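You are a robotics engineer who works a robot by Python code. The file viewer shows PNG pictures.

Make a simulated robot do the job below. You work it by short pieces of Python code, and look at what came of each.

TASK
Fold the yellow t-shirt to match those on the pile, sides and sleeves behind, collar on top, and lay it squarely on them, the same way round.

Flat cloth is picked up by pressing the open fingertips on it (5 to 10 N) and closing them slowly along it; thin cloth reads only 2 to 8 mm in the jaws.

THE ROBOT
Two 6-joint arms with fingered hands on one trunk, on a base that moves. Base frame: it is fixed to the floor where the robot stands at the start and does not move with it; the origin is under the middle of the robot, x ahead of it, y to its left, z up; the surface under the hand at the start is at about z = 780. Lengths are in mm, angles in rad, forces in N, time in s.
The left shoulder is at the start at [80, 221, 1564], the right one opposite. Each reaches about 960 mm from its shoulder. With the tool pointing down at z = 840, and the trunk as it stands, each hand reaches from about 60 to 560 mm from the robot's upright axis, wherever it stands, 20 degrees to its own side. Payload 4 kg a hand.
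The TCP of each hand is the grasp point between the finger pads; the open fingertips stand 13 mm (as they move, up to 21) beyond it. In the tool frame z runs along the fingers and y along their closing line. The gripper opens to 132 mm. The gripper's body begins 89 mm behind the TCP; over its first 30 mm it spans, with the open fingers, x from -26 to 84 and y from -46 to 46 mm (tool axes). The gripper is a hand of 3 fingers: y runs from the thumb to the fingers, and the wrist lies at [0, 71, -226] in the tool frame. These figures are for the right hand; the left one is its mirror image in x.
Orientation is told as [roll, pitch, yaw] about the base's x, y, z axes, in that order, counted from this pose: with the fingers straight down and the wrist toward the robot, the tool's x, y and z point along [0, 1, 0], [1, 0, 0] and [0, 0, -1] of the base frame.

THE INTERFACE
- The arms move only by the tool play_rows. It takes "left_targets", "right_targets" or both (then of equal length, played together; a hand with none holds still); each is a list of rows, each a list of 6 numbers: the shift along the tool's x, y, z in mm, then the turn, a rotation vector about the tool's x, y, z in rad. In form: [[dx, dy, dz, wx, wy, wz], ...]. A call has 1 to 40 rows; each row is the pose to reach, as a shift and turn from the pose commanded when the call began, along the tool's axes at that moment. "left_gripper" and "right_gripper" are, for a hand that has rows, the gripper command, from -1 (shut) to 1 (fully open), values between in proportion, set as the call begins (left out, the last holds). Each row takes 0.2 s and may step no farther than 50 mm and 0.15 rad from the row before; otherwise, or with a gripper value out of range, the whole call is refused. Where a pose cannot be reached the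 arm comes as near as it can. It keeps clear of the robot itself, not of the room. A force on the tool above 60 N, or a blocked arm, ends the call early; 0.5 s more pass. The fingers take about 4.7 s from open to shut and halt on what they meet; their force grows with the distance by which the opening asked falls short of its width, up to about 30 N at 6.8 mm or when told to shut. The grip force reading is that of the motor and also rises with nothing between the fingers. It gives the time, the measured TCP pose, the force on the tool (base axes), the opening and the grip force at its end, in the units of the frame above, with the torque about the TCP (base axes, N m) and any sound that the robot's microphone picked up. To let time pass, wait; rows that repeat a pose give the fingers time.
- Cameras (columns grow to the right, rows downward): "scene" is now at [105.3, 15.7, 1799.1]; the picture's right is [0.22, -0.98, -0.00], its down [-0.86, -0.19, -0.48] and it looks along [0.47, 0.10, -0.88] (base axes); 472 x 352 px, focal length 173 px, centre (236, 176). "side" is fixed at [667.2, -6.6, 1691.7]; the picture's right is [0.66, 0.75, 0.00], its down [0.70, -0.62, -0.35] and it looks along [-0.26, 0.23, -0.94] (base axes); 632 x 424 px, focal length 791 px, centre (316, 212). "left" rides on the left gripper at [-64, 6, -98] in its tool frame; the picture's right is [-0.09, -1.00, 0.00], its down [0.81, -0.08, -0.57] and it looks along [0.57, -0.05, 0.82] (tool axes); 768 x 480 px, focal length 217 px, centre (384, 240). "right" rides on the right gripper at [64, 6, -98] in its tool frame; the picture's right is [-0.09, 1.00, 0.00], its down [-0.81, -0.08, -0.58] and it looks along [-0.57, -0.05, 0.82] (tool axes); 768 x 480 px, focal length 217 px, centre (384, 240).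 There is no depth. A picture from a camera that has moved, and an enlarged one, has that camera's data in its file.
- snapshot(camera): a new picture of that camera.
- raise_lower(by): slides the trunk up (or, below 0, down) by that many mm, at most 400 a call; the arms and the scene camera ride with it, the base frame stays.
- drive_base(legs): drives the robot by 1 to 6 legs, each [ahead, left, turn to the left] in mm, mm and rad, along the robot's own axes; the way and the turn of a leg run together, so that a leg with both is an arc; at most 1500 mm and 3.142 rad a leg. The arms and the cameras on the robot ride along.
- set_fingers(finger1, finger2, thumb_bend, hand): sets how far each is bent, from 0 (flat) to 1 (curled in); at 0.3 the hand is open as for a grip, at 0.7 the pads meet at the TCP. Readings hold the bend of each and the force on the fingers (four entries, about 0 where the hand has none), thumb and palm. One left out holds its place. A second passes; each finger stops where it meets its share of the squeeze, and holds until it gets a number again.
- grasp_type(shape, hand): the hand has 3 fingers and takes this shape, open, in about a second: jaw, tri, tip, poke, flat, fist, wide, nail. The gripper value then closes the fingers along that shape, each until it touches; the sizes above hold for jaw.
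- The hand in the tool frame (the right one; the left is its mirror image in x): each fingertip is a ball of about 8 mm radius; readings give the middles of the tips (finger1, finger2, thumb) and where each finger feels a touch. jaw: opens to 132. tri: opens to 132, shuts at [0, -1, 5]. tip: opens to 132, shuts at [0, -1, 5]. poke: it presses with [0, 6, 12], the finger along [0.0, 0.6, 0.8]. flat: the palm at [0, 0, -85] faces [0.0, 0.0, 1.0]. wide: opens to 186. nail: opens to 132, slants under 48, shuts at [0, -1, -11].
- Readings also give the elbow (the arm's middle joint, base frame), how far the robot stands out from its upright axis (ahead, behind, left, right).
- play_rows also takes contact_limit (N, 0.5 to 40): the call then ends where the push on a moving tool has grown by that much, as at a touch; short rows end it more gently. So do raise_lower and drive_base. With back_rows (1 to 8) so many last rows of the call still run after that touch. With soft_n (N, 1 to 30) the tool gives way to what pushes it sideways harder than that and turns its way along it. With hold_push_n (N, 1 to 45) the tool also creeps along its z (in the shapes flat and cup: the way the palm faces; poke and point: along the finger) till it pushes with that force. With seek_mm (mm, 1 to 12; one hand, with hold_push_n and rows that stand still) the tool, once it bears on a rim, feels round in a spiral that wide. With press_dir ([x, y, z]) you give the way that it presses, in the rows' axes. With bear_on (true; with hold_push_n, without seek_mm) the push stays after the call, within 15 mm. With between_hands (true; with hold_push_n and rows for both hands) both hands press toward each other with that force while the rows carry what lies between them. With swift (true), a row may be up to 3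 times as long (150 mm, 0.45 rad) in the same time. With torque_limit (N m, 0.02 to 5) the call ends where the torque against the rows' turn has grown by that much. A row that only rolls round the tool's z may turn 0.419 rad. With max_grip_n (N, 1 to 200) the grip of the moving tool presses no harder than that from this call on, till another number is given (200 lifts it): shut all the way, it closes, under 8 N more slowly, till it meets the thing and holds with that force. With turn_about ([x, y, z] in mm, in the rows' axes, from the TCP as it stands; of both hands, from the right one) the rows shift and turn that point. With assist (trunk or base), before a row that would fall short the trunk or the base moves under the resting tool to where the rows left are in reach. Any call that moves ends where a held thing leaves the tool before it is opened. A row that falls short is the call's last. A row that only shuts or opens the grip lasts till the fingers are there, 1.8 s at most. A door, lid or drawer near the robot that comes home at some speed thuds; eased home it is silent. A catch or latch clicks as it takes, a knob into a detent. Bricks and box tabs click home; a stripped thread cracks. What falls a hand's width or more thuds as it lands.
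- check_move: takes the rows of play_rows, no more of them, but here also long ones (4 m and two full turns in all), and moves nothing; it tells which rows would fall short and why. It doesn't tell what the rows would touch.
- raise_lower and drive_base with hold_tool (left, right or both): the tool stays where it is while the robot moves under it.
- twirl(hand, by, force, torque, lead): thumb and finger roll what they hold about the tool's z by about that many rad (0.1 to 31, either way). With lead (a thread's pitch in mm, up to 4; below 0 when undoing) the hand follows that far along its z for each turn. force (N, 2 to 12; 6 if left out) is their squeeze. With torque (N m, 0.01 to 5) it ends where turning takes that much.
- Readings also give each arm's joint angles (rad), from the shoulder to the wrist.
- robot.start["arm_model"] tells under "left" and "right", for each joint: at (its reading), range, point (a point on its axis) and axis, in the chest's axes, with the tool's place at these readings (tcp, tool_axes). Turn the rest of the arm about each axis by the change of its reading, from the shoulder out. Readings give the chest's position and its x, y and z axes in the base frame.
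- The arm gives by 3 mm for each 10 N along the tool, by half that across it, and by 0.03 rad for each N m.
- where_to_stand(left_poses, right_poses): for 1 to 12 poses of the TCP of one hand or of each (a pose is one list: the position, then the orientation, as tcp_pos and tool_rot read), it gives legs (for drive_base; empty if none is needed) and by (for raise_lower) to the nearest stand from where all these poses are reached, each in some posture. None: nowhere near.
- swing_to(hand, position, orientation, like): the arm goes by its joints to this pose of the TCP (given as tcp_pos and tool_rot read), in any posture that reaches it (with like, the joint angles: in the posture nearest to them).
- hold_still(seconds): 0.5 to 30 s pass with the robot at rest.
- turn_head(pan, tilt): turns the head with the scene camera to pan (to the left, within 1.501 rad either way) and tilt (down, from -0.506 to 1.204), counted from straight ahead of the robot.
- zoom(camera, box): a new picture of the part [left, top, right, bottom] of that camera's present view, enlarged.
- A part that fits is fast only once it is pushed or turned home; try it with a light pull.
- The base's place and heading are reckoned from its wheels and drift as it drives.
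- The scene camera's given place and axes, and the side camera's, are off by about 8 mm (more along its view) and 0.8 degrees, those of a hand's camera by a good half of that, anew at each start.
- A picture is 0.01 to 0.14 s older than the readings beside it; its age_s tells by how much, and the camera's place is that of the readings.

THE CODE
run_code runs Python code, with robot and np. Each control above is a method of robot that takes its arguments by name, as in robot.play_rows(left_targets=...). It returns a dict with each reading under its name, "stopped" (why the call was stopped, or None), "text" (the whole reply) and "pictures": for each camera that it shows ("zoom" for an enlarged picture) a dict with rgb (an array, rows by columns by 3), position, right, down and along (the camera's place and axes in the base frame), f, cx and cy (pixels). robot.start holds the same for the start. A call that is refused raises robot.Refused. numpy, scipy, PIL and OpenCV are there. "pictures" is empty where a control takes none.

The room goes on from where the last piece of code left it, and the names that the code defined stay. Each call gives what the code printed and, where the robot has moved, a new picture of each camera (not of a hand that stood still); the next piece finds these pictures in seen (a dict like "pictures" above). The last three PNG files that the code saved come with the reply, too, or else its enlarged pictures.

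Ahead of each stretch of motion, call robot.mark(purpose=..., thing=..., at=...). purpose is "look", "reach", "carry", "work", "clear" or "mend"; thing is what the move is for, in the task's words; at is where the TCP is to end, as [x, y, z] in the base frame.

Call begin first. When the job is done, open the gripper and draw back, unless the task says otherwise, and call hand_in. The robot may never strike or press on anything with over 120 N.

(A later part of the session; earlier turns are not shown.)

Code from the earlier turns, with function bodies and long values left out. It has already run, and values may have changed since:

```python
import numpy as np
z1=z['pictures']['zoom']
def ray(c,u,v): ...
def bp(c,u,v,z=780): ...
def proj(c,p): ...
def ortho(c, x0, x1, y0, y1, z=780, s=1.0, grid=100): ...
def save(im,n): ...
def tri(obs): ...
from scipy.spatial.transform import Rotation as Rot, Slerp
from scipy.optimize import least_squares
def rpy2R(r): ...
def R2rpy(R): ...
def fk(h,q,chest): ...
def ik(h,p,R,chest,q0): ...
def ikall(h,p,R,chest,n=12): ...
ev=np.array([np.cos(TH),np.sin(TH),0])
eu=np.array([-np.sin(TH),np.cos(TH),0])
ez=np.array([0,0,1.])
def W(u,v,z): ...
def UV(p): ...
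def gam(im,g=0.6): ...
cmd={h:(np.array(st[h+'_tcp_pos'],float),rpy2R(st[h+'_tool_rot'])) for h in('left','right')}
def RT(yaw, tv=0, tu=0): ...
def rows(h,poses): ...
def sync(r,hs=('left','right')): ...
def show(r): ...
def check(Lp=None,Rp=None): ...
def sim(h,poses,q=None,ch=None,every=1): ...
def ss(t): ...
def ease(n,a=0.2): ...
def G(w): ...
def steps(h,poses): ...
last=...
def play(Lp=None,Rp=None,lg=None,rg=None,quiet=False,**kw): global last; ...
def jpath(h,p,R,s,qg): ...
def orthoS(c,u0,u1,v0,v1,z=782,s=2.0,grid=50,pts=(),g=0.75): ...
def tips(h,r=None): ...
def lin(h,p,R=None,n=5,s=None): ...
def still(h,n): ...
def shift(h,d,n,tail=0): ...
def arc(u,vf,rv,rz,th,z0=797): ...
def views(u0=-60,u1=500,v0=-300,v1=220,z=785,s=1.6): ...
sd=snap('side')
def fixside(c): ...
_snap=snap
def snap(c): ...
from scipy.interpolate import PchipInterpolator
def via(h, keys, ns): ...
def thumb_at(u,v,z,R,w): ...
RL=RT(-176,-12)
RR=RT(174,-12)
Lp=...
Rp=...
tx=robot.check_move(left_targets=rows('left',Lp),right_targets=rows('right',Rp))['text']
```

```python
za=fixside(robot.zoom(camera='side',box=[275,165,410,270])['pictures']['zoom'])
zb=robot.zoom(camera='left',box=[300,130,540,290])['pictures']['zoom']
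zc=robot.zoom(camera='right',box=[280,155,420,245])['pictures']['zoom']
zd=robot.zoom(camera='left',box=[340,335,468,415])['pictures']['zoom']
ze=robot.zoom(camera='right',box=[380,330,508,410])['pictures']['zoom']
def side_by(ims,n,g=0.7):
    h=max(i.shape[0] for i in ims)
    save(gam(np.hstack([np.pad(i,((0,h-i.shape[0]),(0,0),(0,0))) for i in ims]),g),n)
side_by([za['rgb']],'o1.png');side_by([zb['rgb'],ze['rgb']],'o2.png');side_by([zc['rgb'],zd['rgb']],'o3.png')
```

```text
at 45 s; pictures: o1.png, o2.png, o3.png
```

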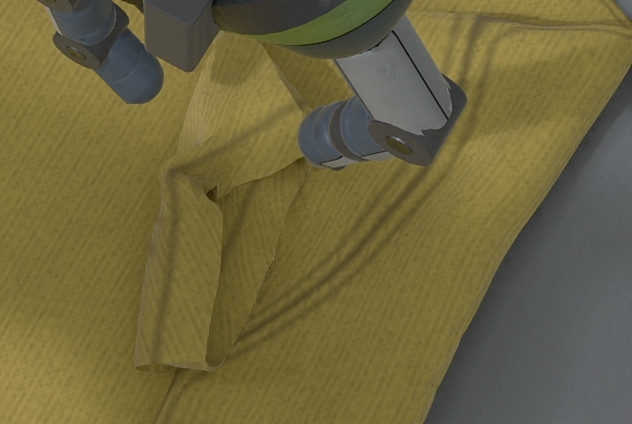

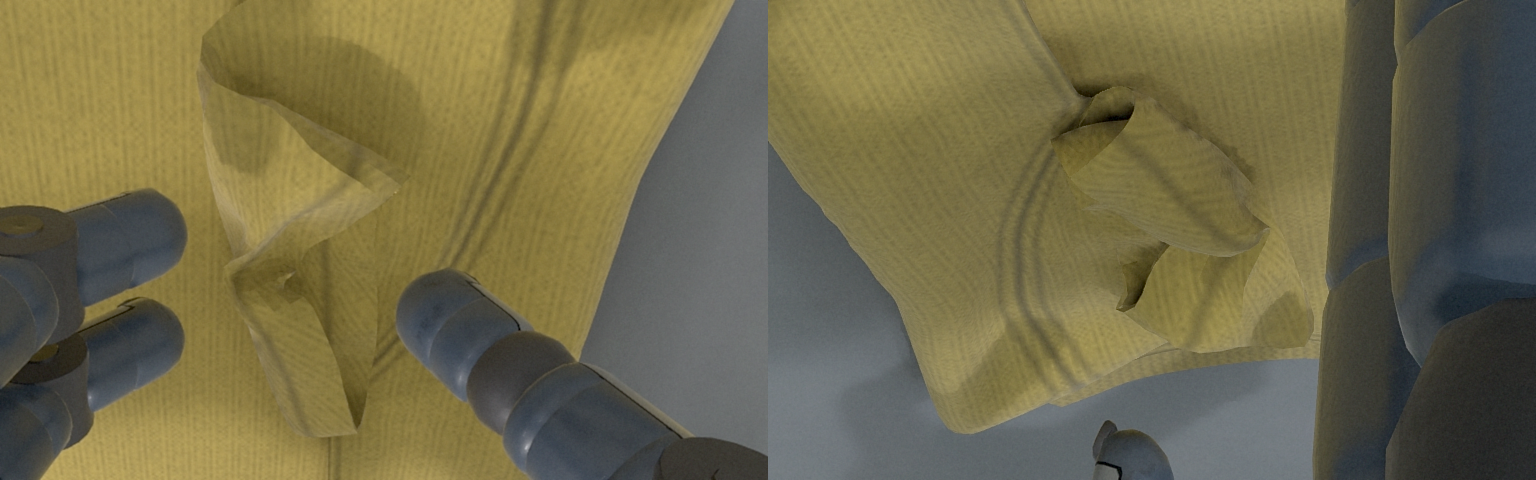

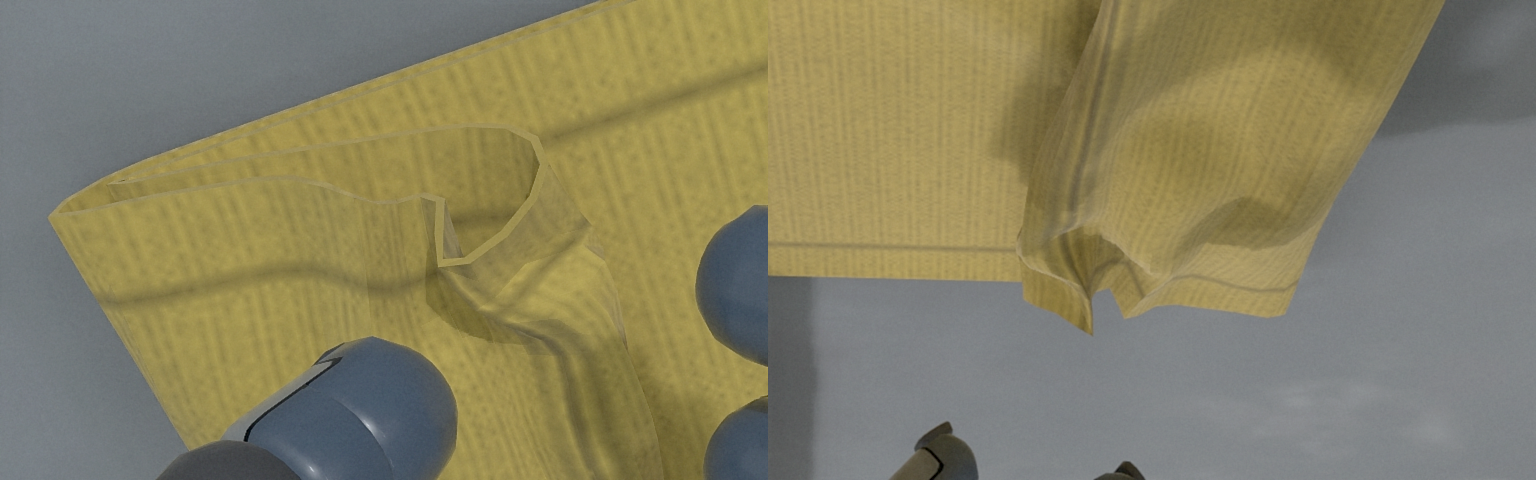

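```python
def T(n,*obs):
    p,e=tri(list(obs));print(n,UV(p),e);return UV(p)
T('cuff apex',(zb,399,187),(ze,1118-768,308))
T('dent',(zb,228,268),(ze,1268-768,232),(za,168,168))
T('low corner',(zb,356,432),(ze,1052-768,143),(za,220,368))
T('low bend',(zb,303,436),(ze,1135-768,100),(za,137,368))
T('top bend',(zb,200,65),(ze,1312-768,340))
T('hem apex',(zc,441,266),(zd,1092-768,335))
T('hem kink',(zc,443,198),(zd,1126-768,318))
T('hem inner',(zc,535,138),(zd,1024-768,298))
T('hem fold',(zc,52,217),(zd,1284-768,316))
lc=snap('left');rc=snap('right');sd=snap('side')
T('sh fold',(lc,579,42),(sd,423,174),(rc,411,402))
T('near hem',(rc,640,70),(z1,280,222))
print(UV(bp(rc,640,70,782)))
```

```text
cuff apex [332.08  -6.7  798.1 ] [0.9, 0.9]
dent [303.74 -44.31 796.7 ] [1.8, 1.1, 1.3]
low corner [257.48   1.96 797.  ] [3.3, 3.6, 4.1]
low bend [247.2  -16.11 793.6 ] [3.9, 2.9, 2.7]
top bend [352.25 -54.21 801.4 ] [0.5, 0.5]
hem apex [ 22.23  29.91 805.1 ] [0.9, 0.9]
hem kink [ 17.32  34.23 797.9 ] [6.6, 6.6]
hem inner [ 11.75  14.67 794.  ] [0.4, 0.4]
hem fold [ 10.05  84.18 792.3 ] [1.5, 1.5]
sh fold [420.67  47.59 793.5 ] [2.6, 0.5, 3.0]
near hem [  -8.38 -162.17  765.7 ] [7.9, 7.9]
[ -18.   -149.88  782.  ]
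at 45 s; pictures: none, as the robot has not moved
```

```python
robot.mark(purpose='mend',thing='yellow t-shirt: take the curled cuff and hem corner',at=[float(x) for x in W(330,-15,807)])
RL=RT(-178,-15);RR=RT(174,-8)
kL=thumb_at(330,3,800.5,RL,22);kR=(W(26,29,807),RR)
Lp=via('left',[(kL[0]+14*ez,RL),kL],[4,3]);Rp=via('right',[(kR[0]+14*ez,RR),kR],[4,3])
r=play(Lp,Rp,G(22),G(24))
print(tips('left'),tips('right'))
zl=robot.zoom(camera='left',box=[264,140,504,290]);zr=robot.zoom(camera='right',box=[264,140,504,290])
```

```text
t 46.4 stopped None chest [3.0, 0.7, 1443.4]
left uvz [329.85 -15.83 806.  ] rot [  -0.6  -15.  -163.7] F [0.4, -0.1, 0.8] w 22.4 gf 0.1 q [0.054, -0.112, 0.0, 1.724, -0.112, -1.189, -2.897]
   tips [[-11.8, 19.3, 4.6], [12.5, 19.5, 5.6], [-0.4, -19.9, 4.6]] ff [0.0, 0.0, 0.0, 0.0, 0.1, 0.0]
right uvz [ 26.02  28.39 806.4 ] rot [   1.    -8.2 -172. ] F [0.3, 0.1, 0.9] w 23.6 gf 0.1 q [-0.4, 0.23, 0.0, 1.316, -0.176, -1.016, -2.838]
   tips [[11.7, 20.5, 4.8], [-11.8, 19.2, 4.8], [0.3, -20.8, 3.8]] ff [0.0, 0.0, 0.1, 0.0, 0.0, 0.0]
[[340.96 -36.05 806.67]
 [316.67 -35.68 805.52]
 [330.96   2.17 796.41]] [[ 16.57   6.29 804.77]
 [ 39.8   10.05 804.19]
 [ 23.49  48.28 799.68]]
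at 47 s; pictures: scene, right, left, side, 091_zoom.png, 092_zoom.png
```

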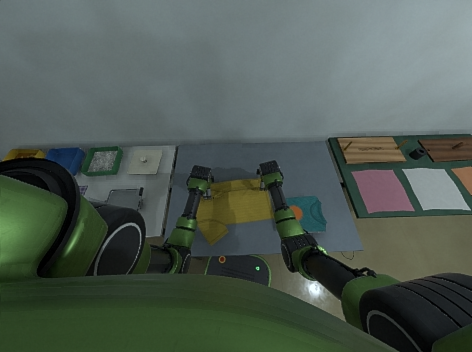

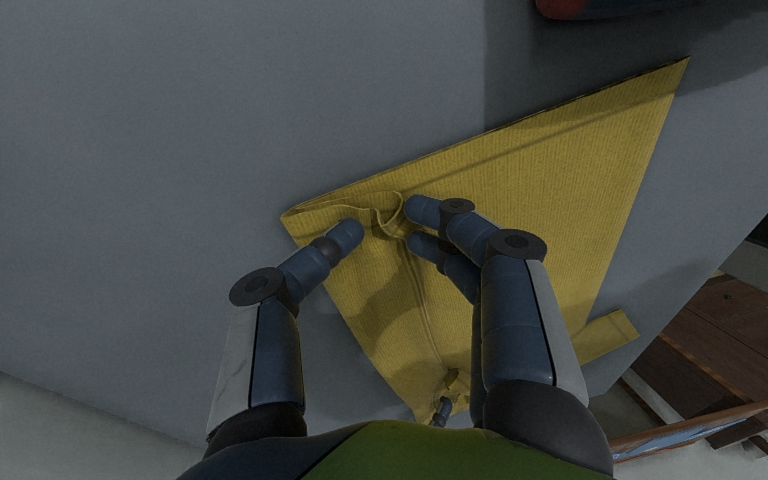

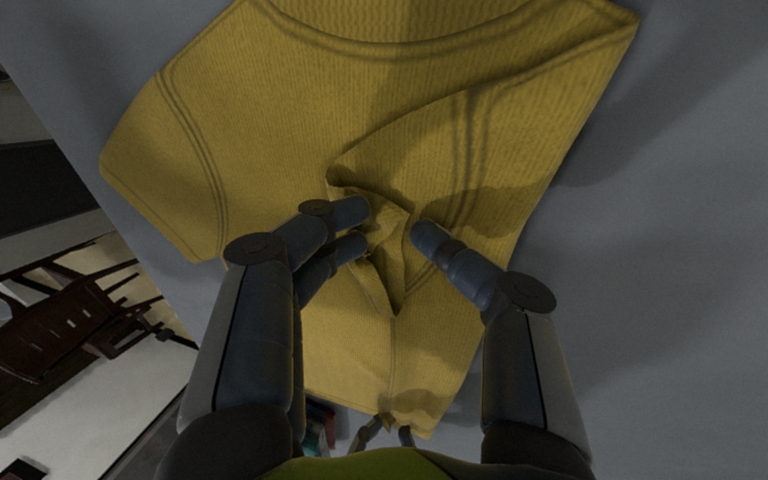

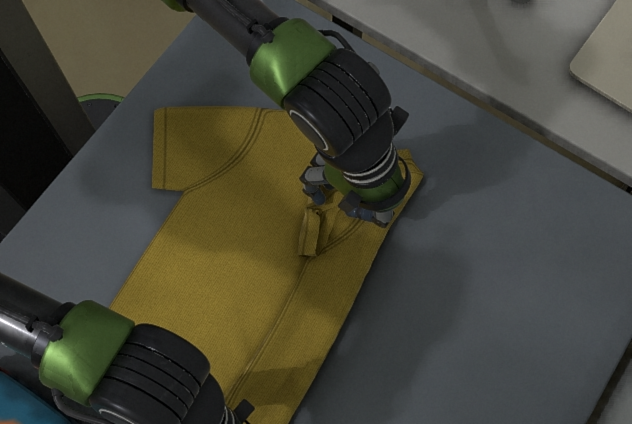

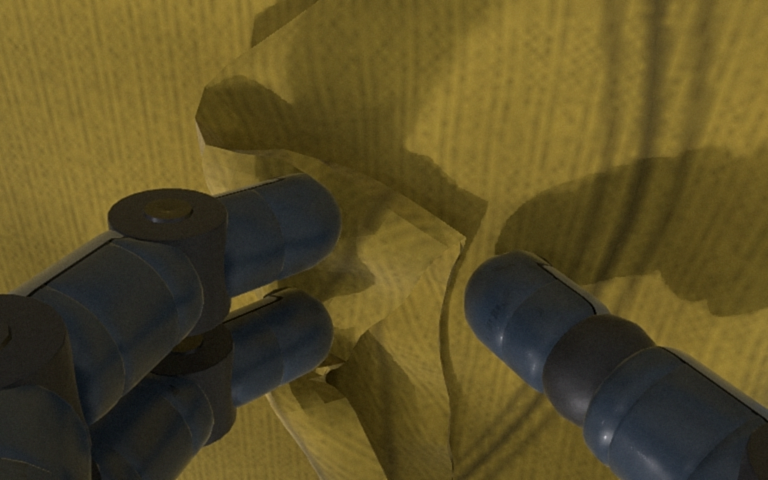

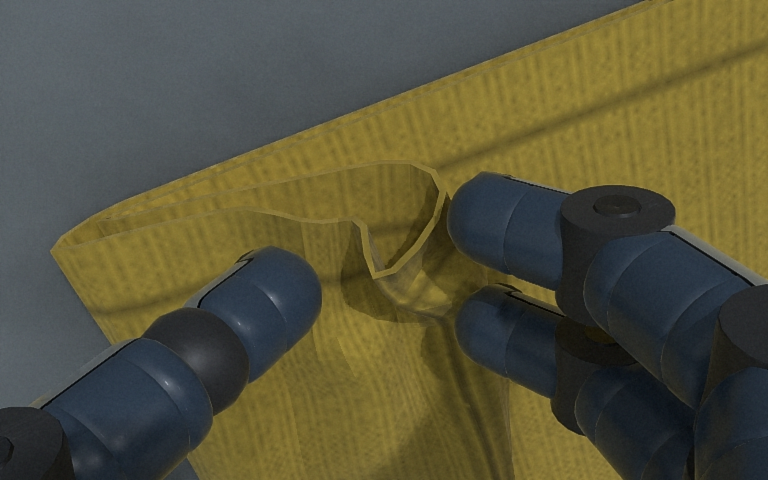

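```python
r=play(shift('left',-3*ez,4,3),shift('right',-1*ez,4,3),-1,-1)
zl=robot.zoom(camera='left',box=[264,140,504,290])
r=play(lin('left',W(331,-20,835),n=4),lin('right',W(26,34,826),n=4))
zl=robot.zoom(camera='left',box=[264,140,504,290]);zr=robot.zoom(camera='right',box=[264,140,504,290])
```

```text
t 49.7 stopped None chest [2.7, 0.6, 1443.4]
left uvz [329.66 -15.88 802.9 ] rot [  -0.6  -15.  -163.7] F [-0.1, -0.5, 1.6] w 0.0 gf 30.0 q [0.054, -0.11, 0.0, 1.714, -0.113, -1.18, -2.896]
   tips [[-11.0, 0.1, 3.5], [11.9, -2.8, 4.0], [-0.1, -0.5, 0.3]] ff [0.0, 0.0, 0.0, 0.0, 0.1, 0.1]
right uvz [ 25.39  28.02 805.  ] rot [   1.    -8.2 -172. ] F [0.3, 0.2, 0.8] w 0.0 gf 30.2 q [-0.398, 0.23, 0.0, 1.312, -0.176, -1.011, -2.838]
   tips [[12.7, -4.5, 1.0], [-11.8, -6.5, 1.7], [-0.1, 7.4, -0.9]] ff [0.0, 0.0, 0.1, 0.0, 0.1, 0.0]
t 51.1 stopped None chest [2.9, 0.7, 1443.4]
left uvz [331.59 -21.06 831.6 ] rot [  -0.6  -15.  -163.7] F [0.2, 0.5, 0.3] w 0.0 gf 23.9 q [0.058, -0.127, 0.0, 1.815, -0.108, -1.262, -2.908]
   tips [[-11.5, 2.6, 4.0], [12.5, 0.2, 4.1], [0.1, -0.3, 1.3]] ff [0.0, 0.0, 0.0, 0.0, 0.1, 0.0]
right uvz [ 25.93  33.63 825.  ] rot [   1.    -8.2 -172. ] F [-0.2, -0.2, 0.0] w 0.0 gf 9.3 q [-0.398, 0.239, 0.0, 1.358, -0.169, -1.065, -2.848]
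   tips [[11.7, -3.5, 2.6], [-12.0, -4.2, 1.4], [0.4, 4.4, 0.0]] ff [0.0, 0.0, 0.0, 0.1, 0.1, 0.0]
at 52 s; pictures: scene, right, left, side, 095_zoom.png, 097_zoom.png, 098_zoom.png
```

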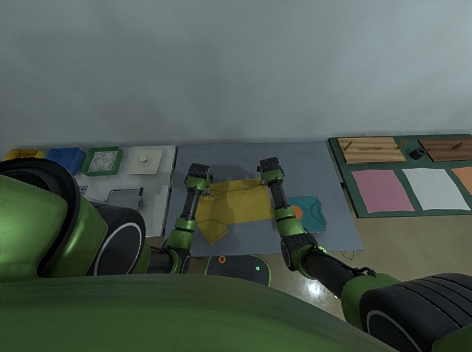

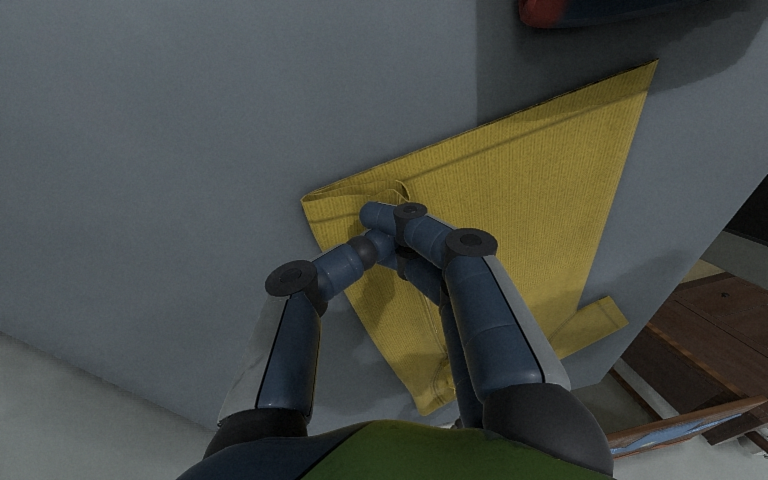

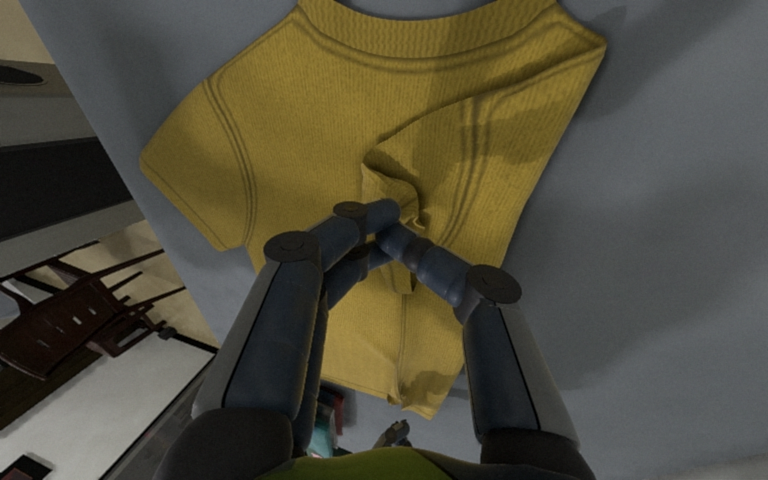

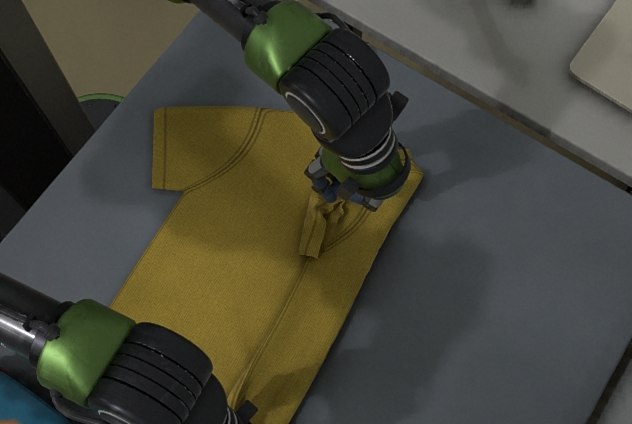

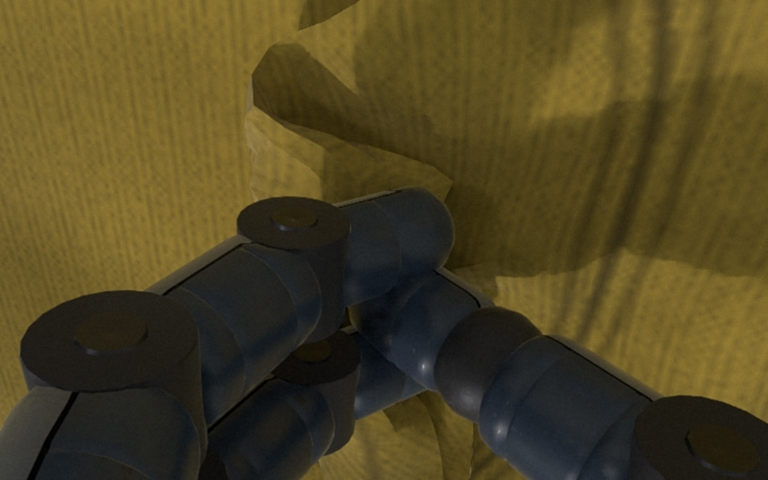

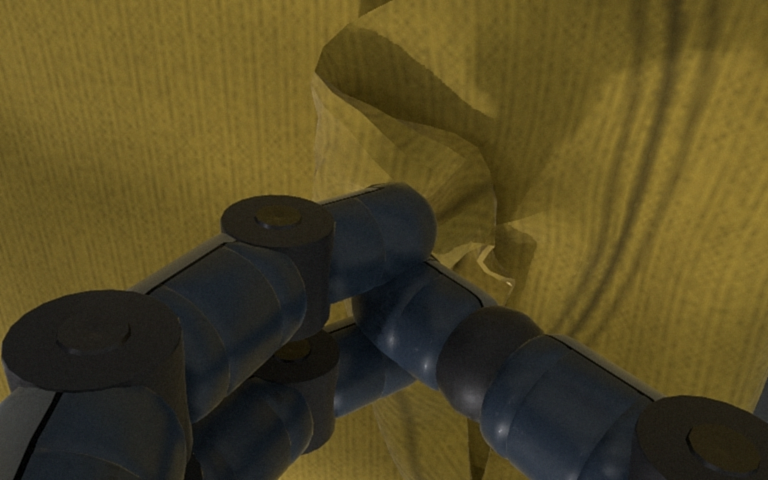

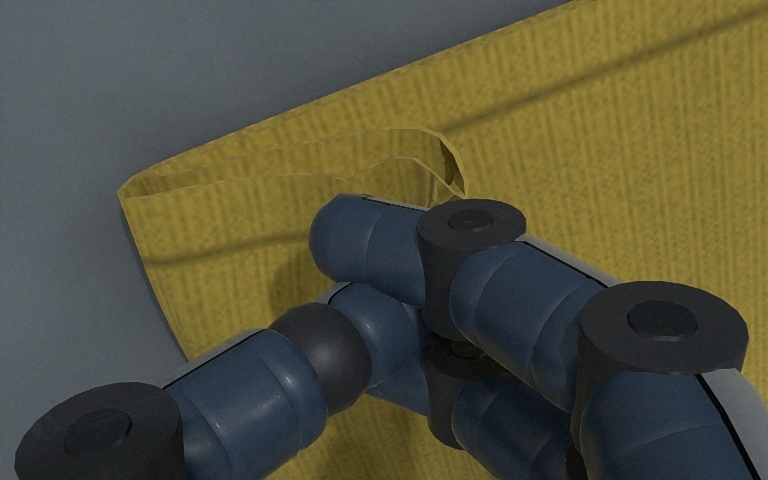

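```python
za=fixside(robot.zoom(camera='side',box=[275,165,410,270])['pictures']['zoom'])
zd=robot.zoom(camera='left',box=[340,350,468,430])['pictures']['zoom']
ze=robot.zoom(camera='right',box=[380,340,508,420])['pictures']['zoom']
side_by([za['rgb']],'o1.png');side_by([zd['rgb'],ze['rgb']],'o2.png')
save(orthoS(snap('left'),150,470,-300,120,z=786,s=2),'o3.png')
```

```text
at 52 s; pictures: o1.png, o2.png, o3.png
```

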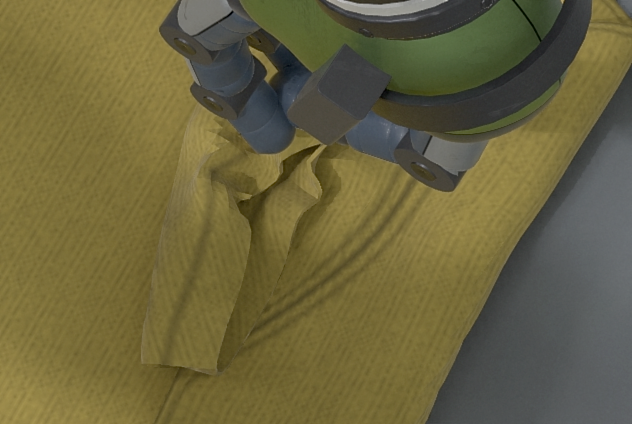

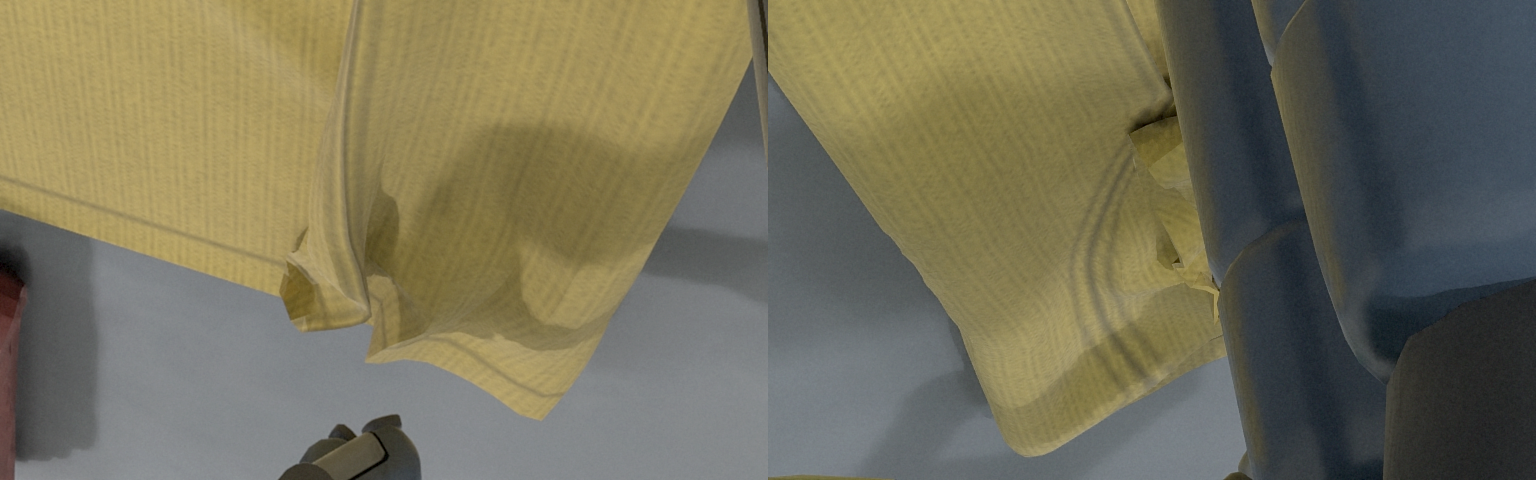

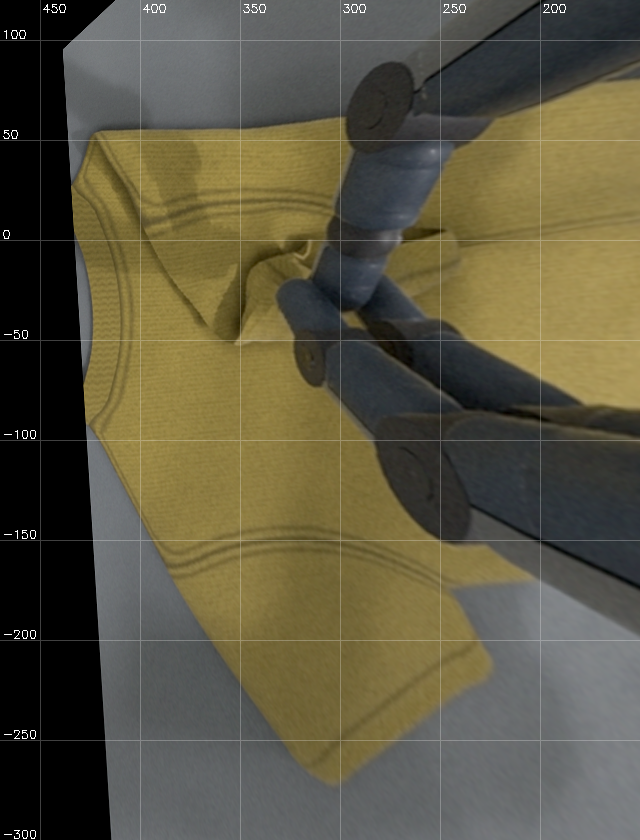

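```python
def camtool(h):
    c=_snap(h);Rm=rpy2R(last[h+'_tool_rot']);p=np.array(last[h+'_tcp_pos'])
    return dict(position=Rm.T@(c['position']-p),right=Rm.T@c['right'],down=Rm.T@c['down'],along=Rm.T@c['along'],f=c['f']*3.2,cx=(384-264)*3.2,cy=(240-140)*3.2)
data={'left':([[-12,19.5,5],[12,19.5,5],[0,-20,3.8]],[(297,218),(293,328),(515,301)]),
      'right':([[12,20,5],[-12,20,5],[0,-20.6,3.8]],[(491,215),(494,325),(272,297)])}
OFF={}
for h in data:
    c=camtool(h);X,U=map(np.array,data[h]);print(h,proj(c,X)-U)
    def f(d):
        cc=dict(c);cc['position']=c['position']+d
        return np.r_[(proj(cc,X)-U).ravel(),0.5*d]
    s_=least_squares(f,np.zeros(3));OFF[h]=s_.x;print(s_.x,s_.fun)
def fix(c,name):
    if name=='side': return fixside(c)
    if name in OFF:
        c=dict(c);c['position']=c['position']+rpy2R(last[name+'_tool_rot'])@OFF[name]
    return c
def snap(c): return fix(robot.snapshot(camera=c)['pictures'][c],c)
def zoom(c,box): return fix(robot.zoom(camera=c,box=box)['pictures']['zoom'],c)
views(v0=-340,v1=160,z=783)
```

```text
left [[-21.97  -4.29]
 [-17.95   3.17]
 [-15.69  -4.41]]
[-1.4   3.31 -2.1 ] [-0.64 -0.78  1.14  3.9  -0.55 -2.9  -0.7   1.66 -1.05]
right [[13.07 -6.65]
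 [ 9.58  1.84]
 [ 0.31 -3.4 ]]
[ 3.3   1.36 -4.64] [ 1.24 -0.54 -1.02  2.19 -0.3  -1.53  1.65  0.68 -2.32]
at 52 s; pictures: o1.png, o2.png, o3.png
```

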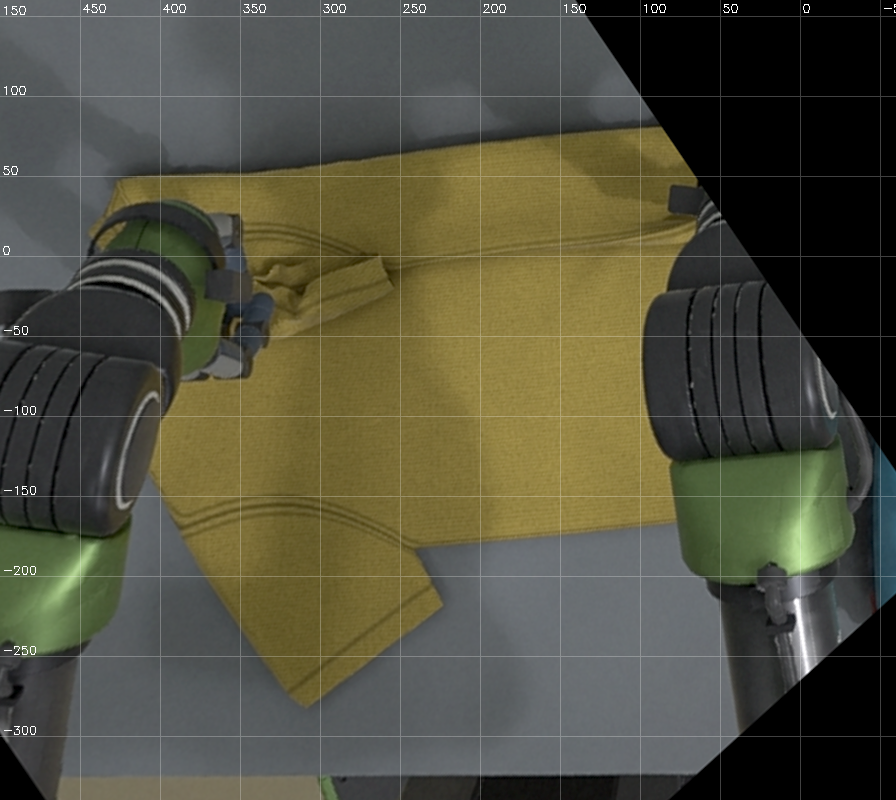

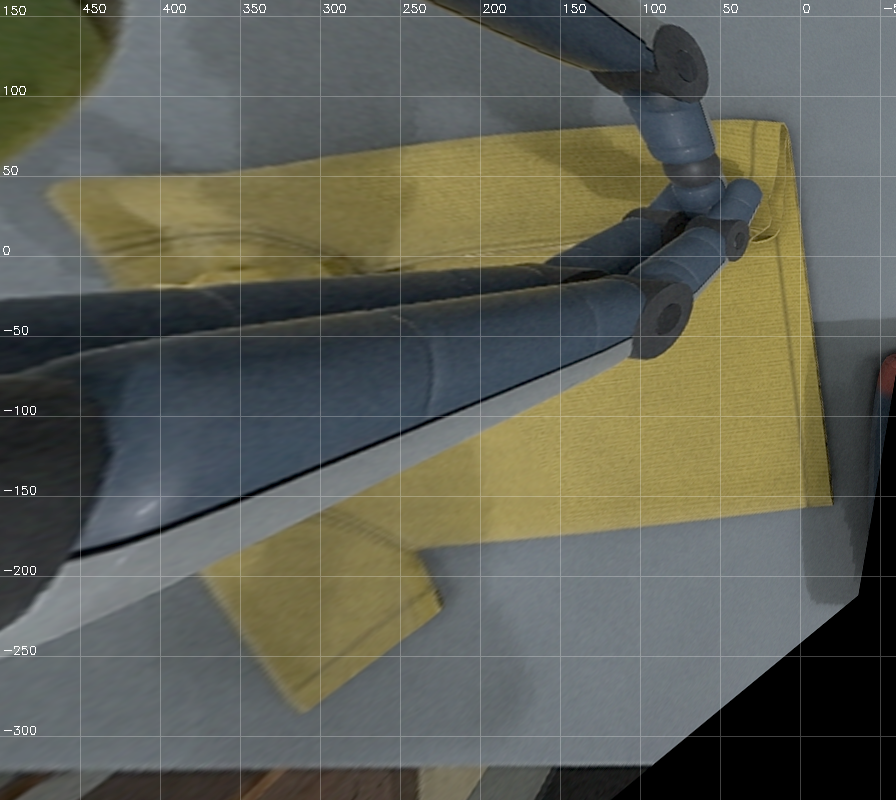

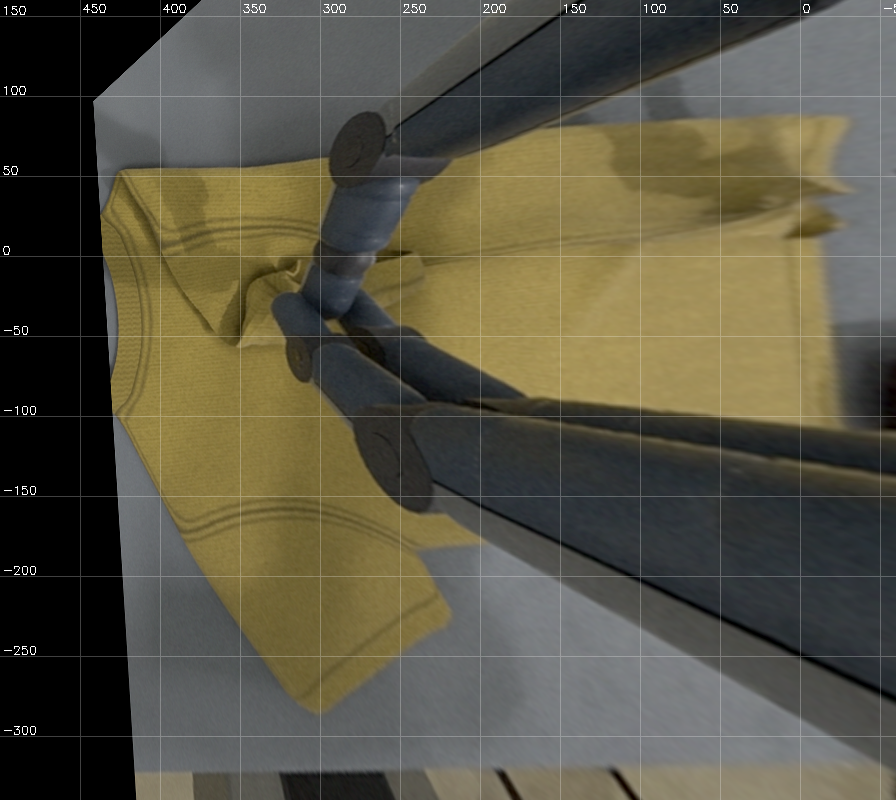

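```python
robot.mark(purpose='reach',thing='yellow t-shirt: near sleeve and near hem corner',at=[float(x) for x in W(300,-253,796)])
RL=RT(-180,-2);RR=RT(175,-2)
Lp=via('left',[(W(316,-140,846),RT(-179,-8)),(W(301,-246,822),RL),(W(300,-252,804),RL)],[5,5,3])
Rp=via('right',[(W(14,-55,838),RT(174,-5)),(W(4,-135,820),RR),(W(3,-140,802),RR)],[5,5,3])
print(steps('left',Lp),steps('right',Rp))
nn=np.array([0.085,0.996])
def arc2(u,vl,rv,rz,th,z0=797):
    # u: place along the fold line, vl: its v there; th=0 on the near side
    return W(u-nn[0]*rv*np.cos(th),vl-nn[1]*rv*np.cos(th),z0+rz*np.sin(th))
fl=[(arc2(311,-116,125,120,np.radians(a)),RT(-180,-2-a*0.4)) for a in (30,60,90,120,140)]
fr=[(arc2(7,-91,45,42,np.radians(a)),RT(175,-2-a*0.36)) for a in (30,60,90,120,140)]
sim('left',Lp[-1:]+fl);sim('right',Rp[-1:]+fr)
tx=robot.check_move(left_targets=rows('left',Lp+fl),right_targets=rows('right',Rp+fr))['text'];print(tx)
```

```text
(np.float64(31.925286665533477), 0.03243161792629107) (np.float64(23.81778133813347), 0.014484746167757785)
left 0 err 0.0 [-0.85 -0.73  2.09 -0.65 -1.12 -1.82] tcp [ 300. -252.  804.] wrist [ 300. -315. 1032.]
left 1 err 0.0 [-0.38 -0.63  2.23 -0.27 -1.25 -2.47] tcp [ 302. -224.  857.] wrist [ 302. -238. 1093.]
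left 2 err 0.0 [-0.13 -0.38  2.21 -0.09 -1.61 -2.78] tcp [ 306. -178.  901.] wrist [ 306. -143. 1135.]
left 3 err 0.0 [ 0.   -0.09  1.98 -0.01 -1.86 -2.9 ] tcp [ 311. -116.  917.] wrist [ 311.  -33. 1138.]
left 4 err 0.0 [ 0.07  0.17  1.57  0.03 -1.91 -2.96] tcp [316. -54. 901.] wrist [ 316.   74. 1100.]
left 5 err 0.0 [ 0.1   0.34  1.19  0.05 -1.85 -2.99] tcp [319. -21. 874.] wrist [ 319.  133. 1054.]
right 0 err 0.0 [-0.41 -0.29  1.84 -0.2  -0.92 -2.82] tcp [   3. -140.  802.] wrist [   9. -202. 1030.]
right 1 err 0.0 [-0.39 -0.15  1.79 -0.13 -1.18 -2.9 ] tcp [   4. -130.  818.] wrist [  10. -148. 1054.]
right 2 err 0.0 [-0.37  0.01  1.66 -0.09 -1.4  -2.94] tcp [   5. -113.  833.] wrist [  11.  -88. 1068.]
right 3 err 0.0 [-0.36  0.19  1.43 -0.06 -1.54 -2.97] tcp [  7. -91. 839.] wrist [  13.  -22. 1065.]
right 4 err 0.0 [-0.35  0.39  1.08 -0.05 -1.57 -2.98] tcp [  9. -69. 833.] wrist [  15.   42. 1042.]
right 5 err 0.0 [-0.34  0.57  0.71 -0.03 -1.51 -2.98] tcp [ 10. -57. 824.] wrist [  16.   79. 1017.]
every row is in reach
left fingertips at the last pose, as now bent (base frame): [[420.0, 243.0, 871.0], [427.0, 221.0, 869.0], [427.0, 233.0, 870.0]]
right fingertips at the last pose, as now bent (base frame): [[472.0, -87.0, 820.0], [468.0, -64.0, 817.0], [467.0, -75.0, 826.0]]
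at 52 s; pictures: scene, side
```

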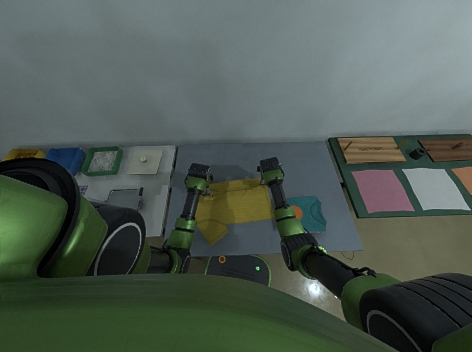

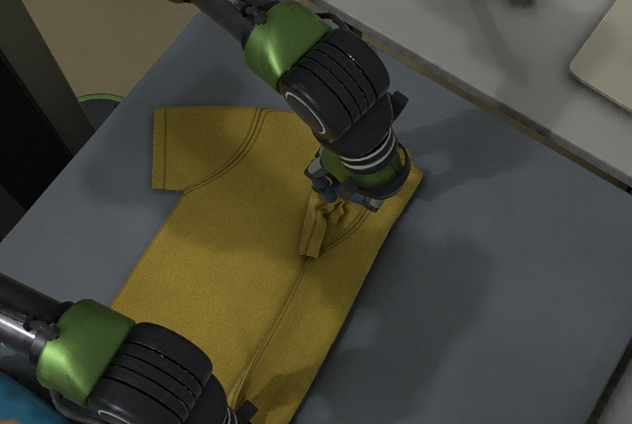

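```python
r=play(Lp,Rp,G(16),G(15))
if r['ok']:
    r=play(still('left',5),still('right',5),hold_push_n=7)
print(tips('left'),tips('right'))
a1=orthoS(snap('left'),220,380,-320,-180,z=784,s=4,pts=tips('left'));a2=orthoS(snap('right'),-60,100,-210,-70,z=784,s=4,pts=tips('right'))
side_by([a1,a2],'o1.png',1)
```

```text
t 55.5 stopped None chest [0.7, 0.7, 1443.4]
left uvz [ 299.8  -253.36  801.8 ] rot [  -0.1   -2.1 -165.7] F [0.6, 0.1, 0.6] w 18.2 gf 0.0 q [-0.88, -0.733, 0.0, 2.091, -0.661, -1.134, -1.792]
   tips [[-12.8, 16.3, 5.0], [12.2, 16.2, 4.6], [-0.7, -17.7, 4.0]] ff [0.1, 0.0, 0.0, 0.0, 0.1, 0.0]
right uvz [   3.12 -140.8   802.1 ] rot [   0.6   -2.4 -171. ] F [0.0, -0.1, 0.5] w 17.1 gf 0.2 q [-0.421, -0.29, 0.0, 1.847, -0.209, -0.929, -2.812]
   tips [[12.0, 14.4, 5.6], [-11.9, 16.1, 5.2], [-0.5, -17.1, 3.4]] ff [0.0, 0.0, 0.0, 0.0, 0.0, 0.0]
t 57.2 stopped None chest [0.2, 0.6, 1443.5]
left uvz [ 299.56 -253.63  794.8 ] rot [   0.    -2.  -165.7] F [0.5, -0.2, 4.5] w 10.6 gf 1.6 q [-0.88, -0.728, 0.0, 2.066, -0.667, -1.121, -1.78]
   tips [[-12.8, 10.4, 3.6], [12.0, 10.9, 4.5], [-0.4, -10.5, 2.1]] ff [0.0, 0.0, 0.0, 0.1, 0.1, 0.0]
right uvz [   2.91 -141.57  792.5 ] rot [   0.6   -2.3 -171. ] F [0.0, 0.4, 3.5] w 12.9 gf 3.6 q [-0.419, -0.288, 0.0, 1.815, -0.213, -0.901, -2.805]
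   tips [[12.7, 8.7, 2.8], [-12.0, 9.2, 3.6], [0.4, -8.9, 0.6]] ff [0.1, 0.0, 0.1, 0.0, 0.1, 0.0]
[[ 312.34 -264.17  791.57]
 [ 287.54 -264.66  790.68]
 [ 299.98 -243.21  792.33]] [[  -8.96 -151.5   790.18]
 [  15.67 -149.79  789.15]
 [   1.7  -132.78  791.55]]
at 58 s; pictures: scene, right, left, side, o1.png
```

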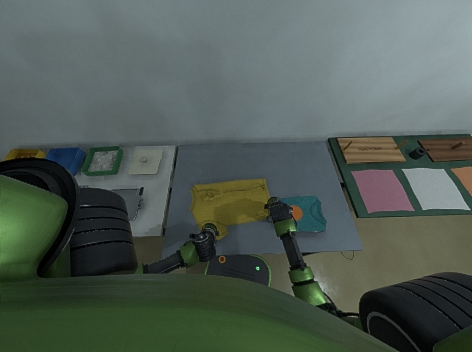

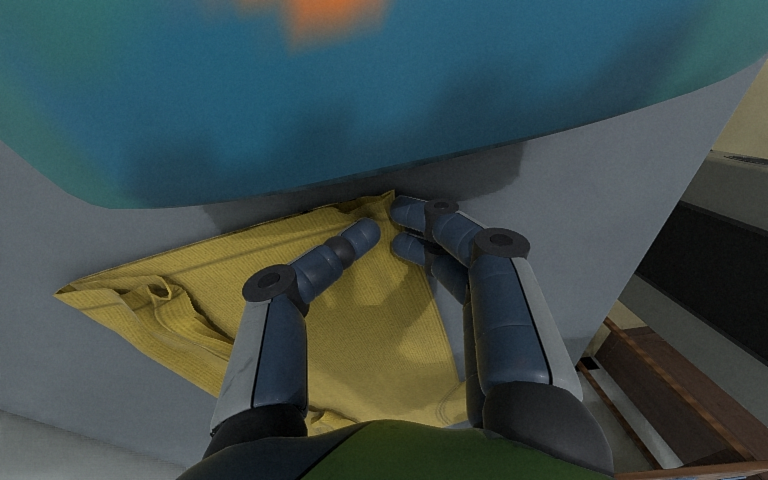

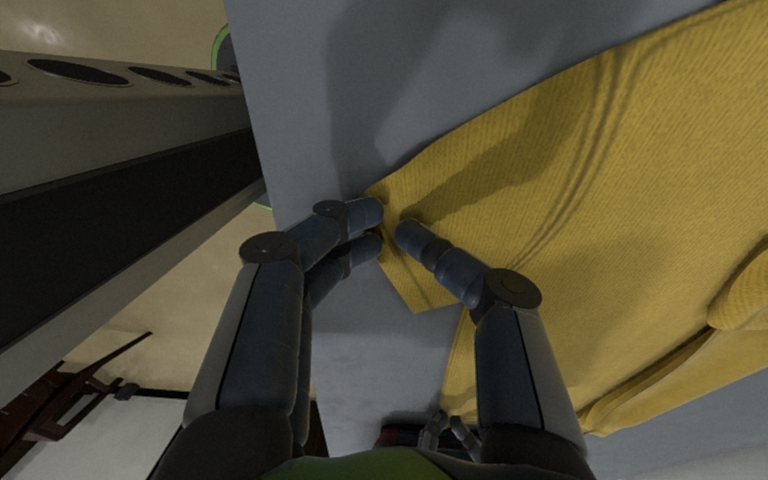

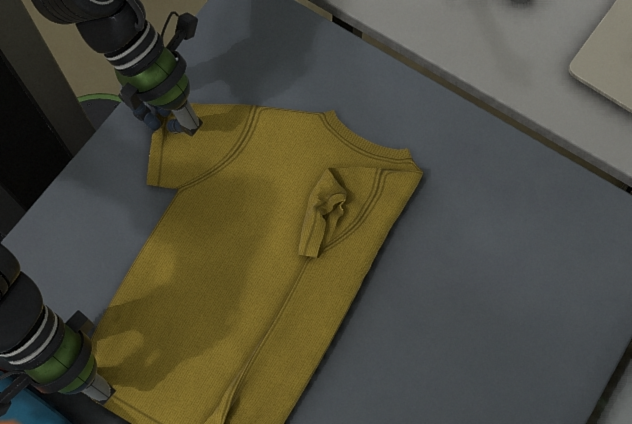

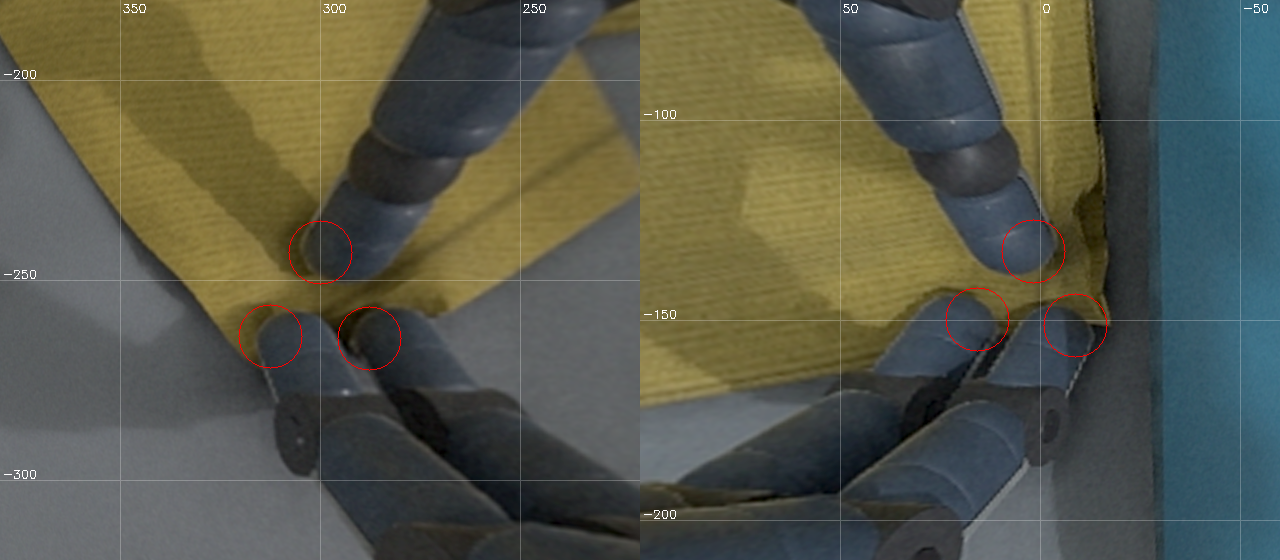

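```python
r=play(shift('left',6*ev,3,4),shift('right',5*ev,3,4),-1,-1,hold_push_n=7)
zl=robot.zoom(camera='left',box=[264,140,504,290]);zr=robot.zoom(camera='right',box=[264,140,504,290])
```

```text
t 59.3 stopped None chest [-0.5, 0.4, 1443.6]
left uvz [ 300.22 -248.51  791.  ] rot [   0.    -2.  -165.7] F [-0.3, -0.2, 6.9] w 5.7 gf 29.9 q [-0.831, -0.717, 0.0, 2.051, -0.661, -1.086, -1.819]
   tips [[-12.4, 1.4, 0.4], [11.7, 2.1, 1.1], [-0.5, -1.3, -2.0]] ff [0.0, 0.1, 0.0, 0.0, 0.0, 0.0]
right uvz [   2.99 -137.01  790.9 ] rot [   0.6   -2.3 -171. ] F [-1.0, -0.4, 6.9] w 7.2 gf 30.1 q [-0.417, -0.274, 0.0, 1.799, -0.211, -0.897, -2.808]
   tips [[11.7, 5.3, 2.1], [-12.3, 1.7, 0.9], [-0.1, -1.5, -1.2]] ff [0.0, 0.0, 0.0, 0.0, 0.0, 0.0]
at 59 s; pictures: scene, right, left, side, 117_zoom.png, 118_zoom.png
```

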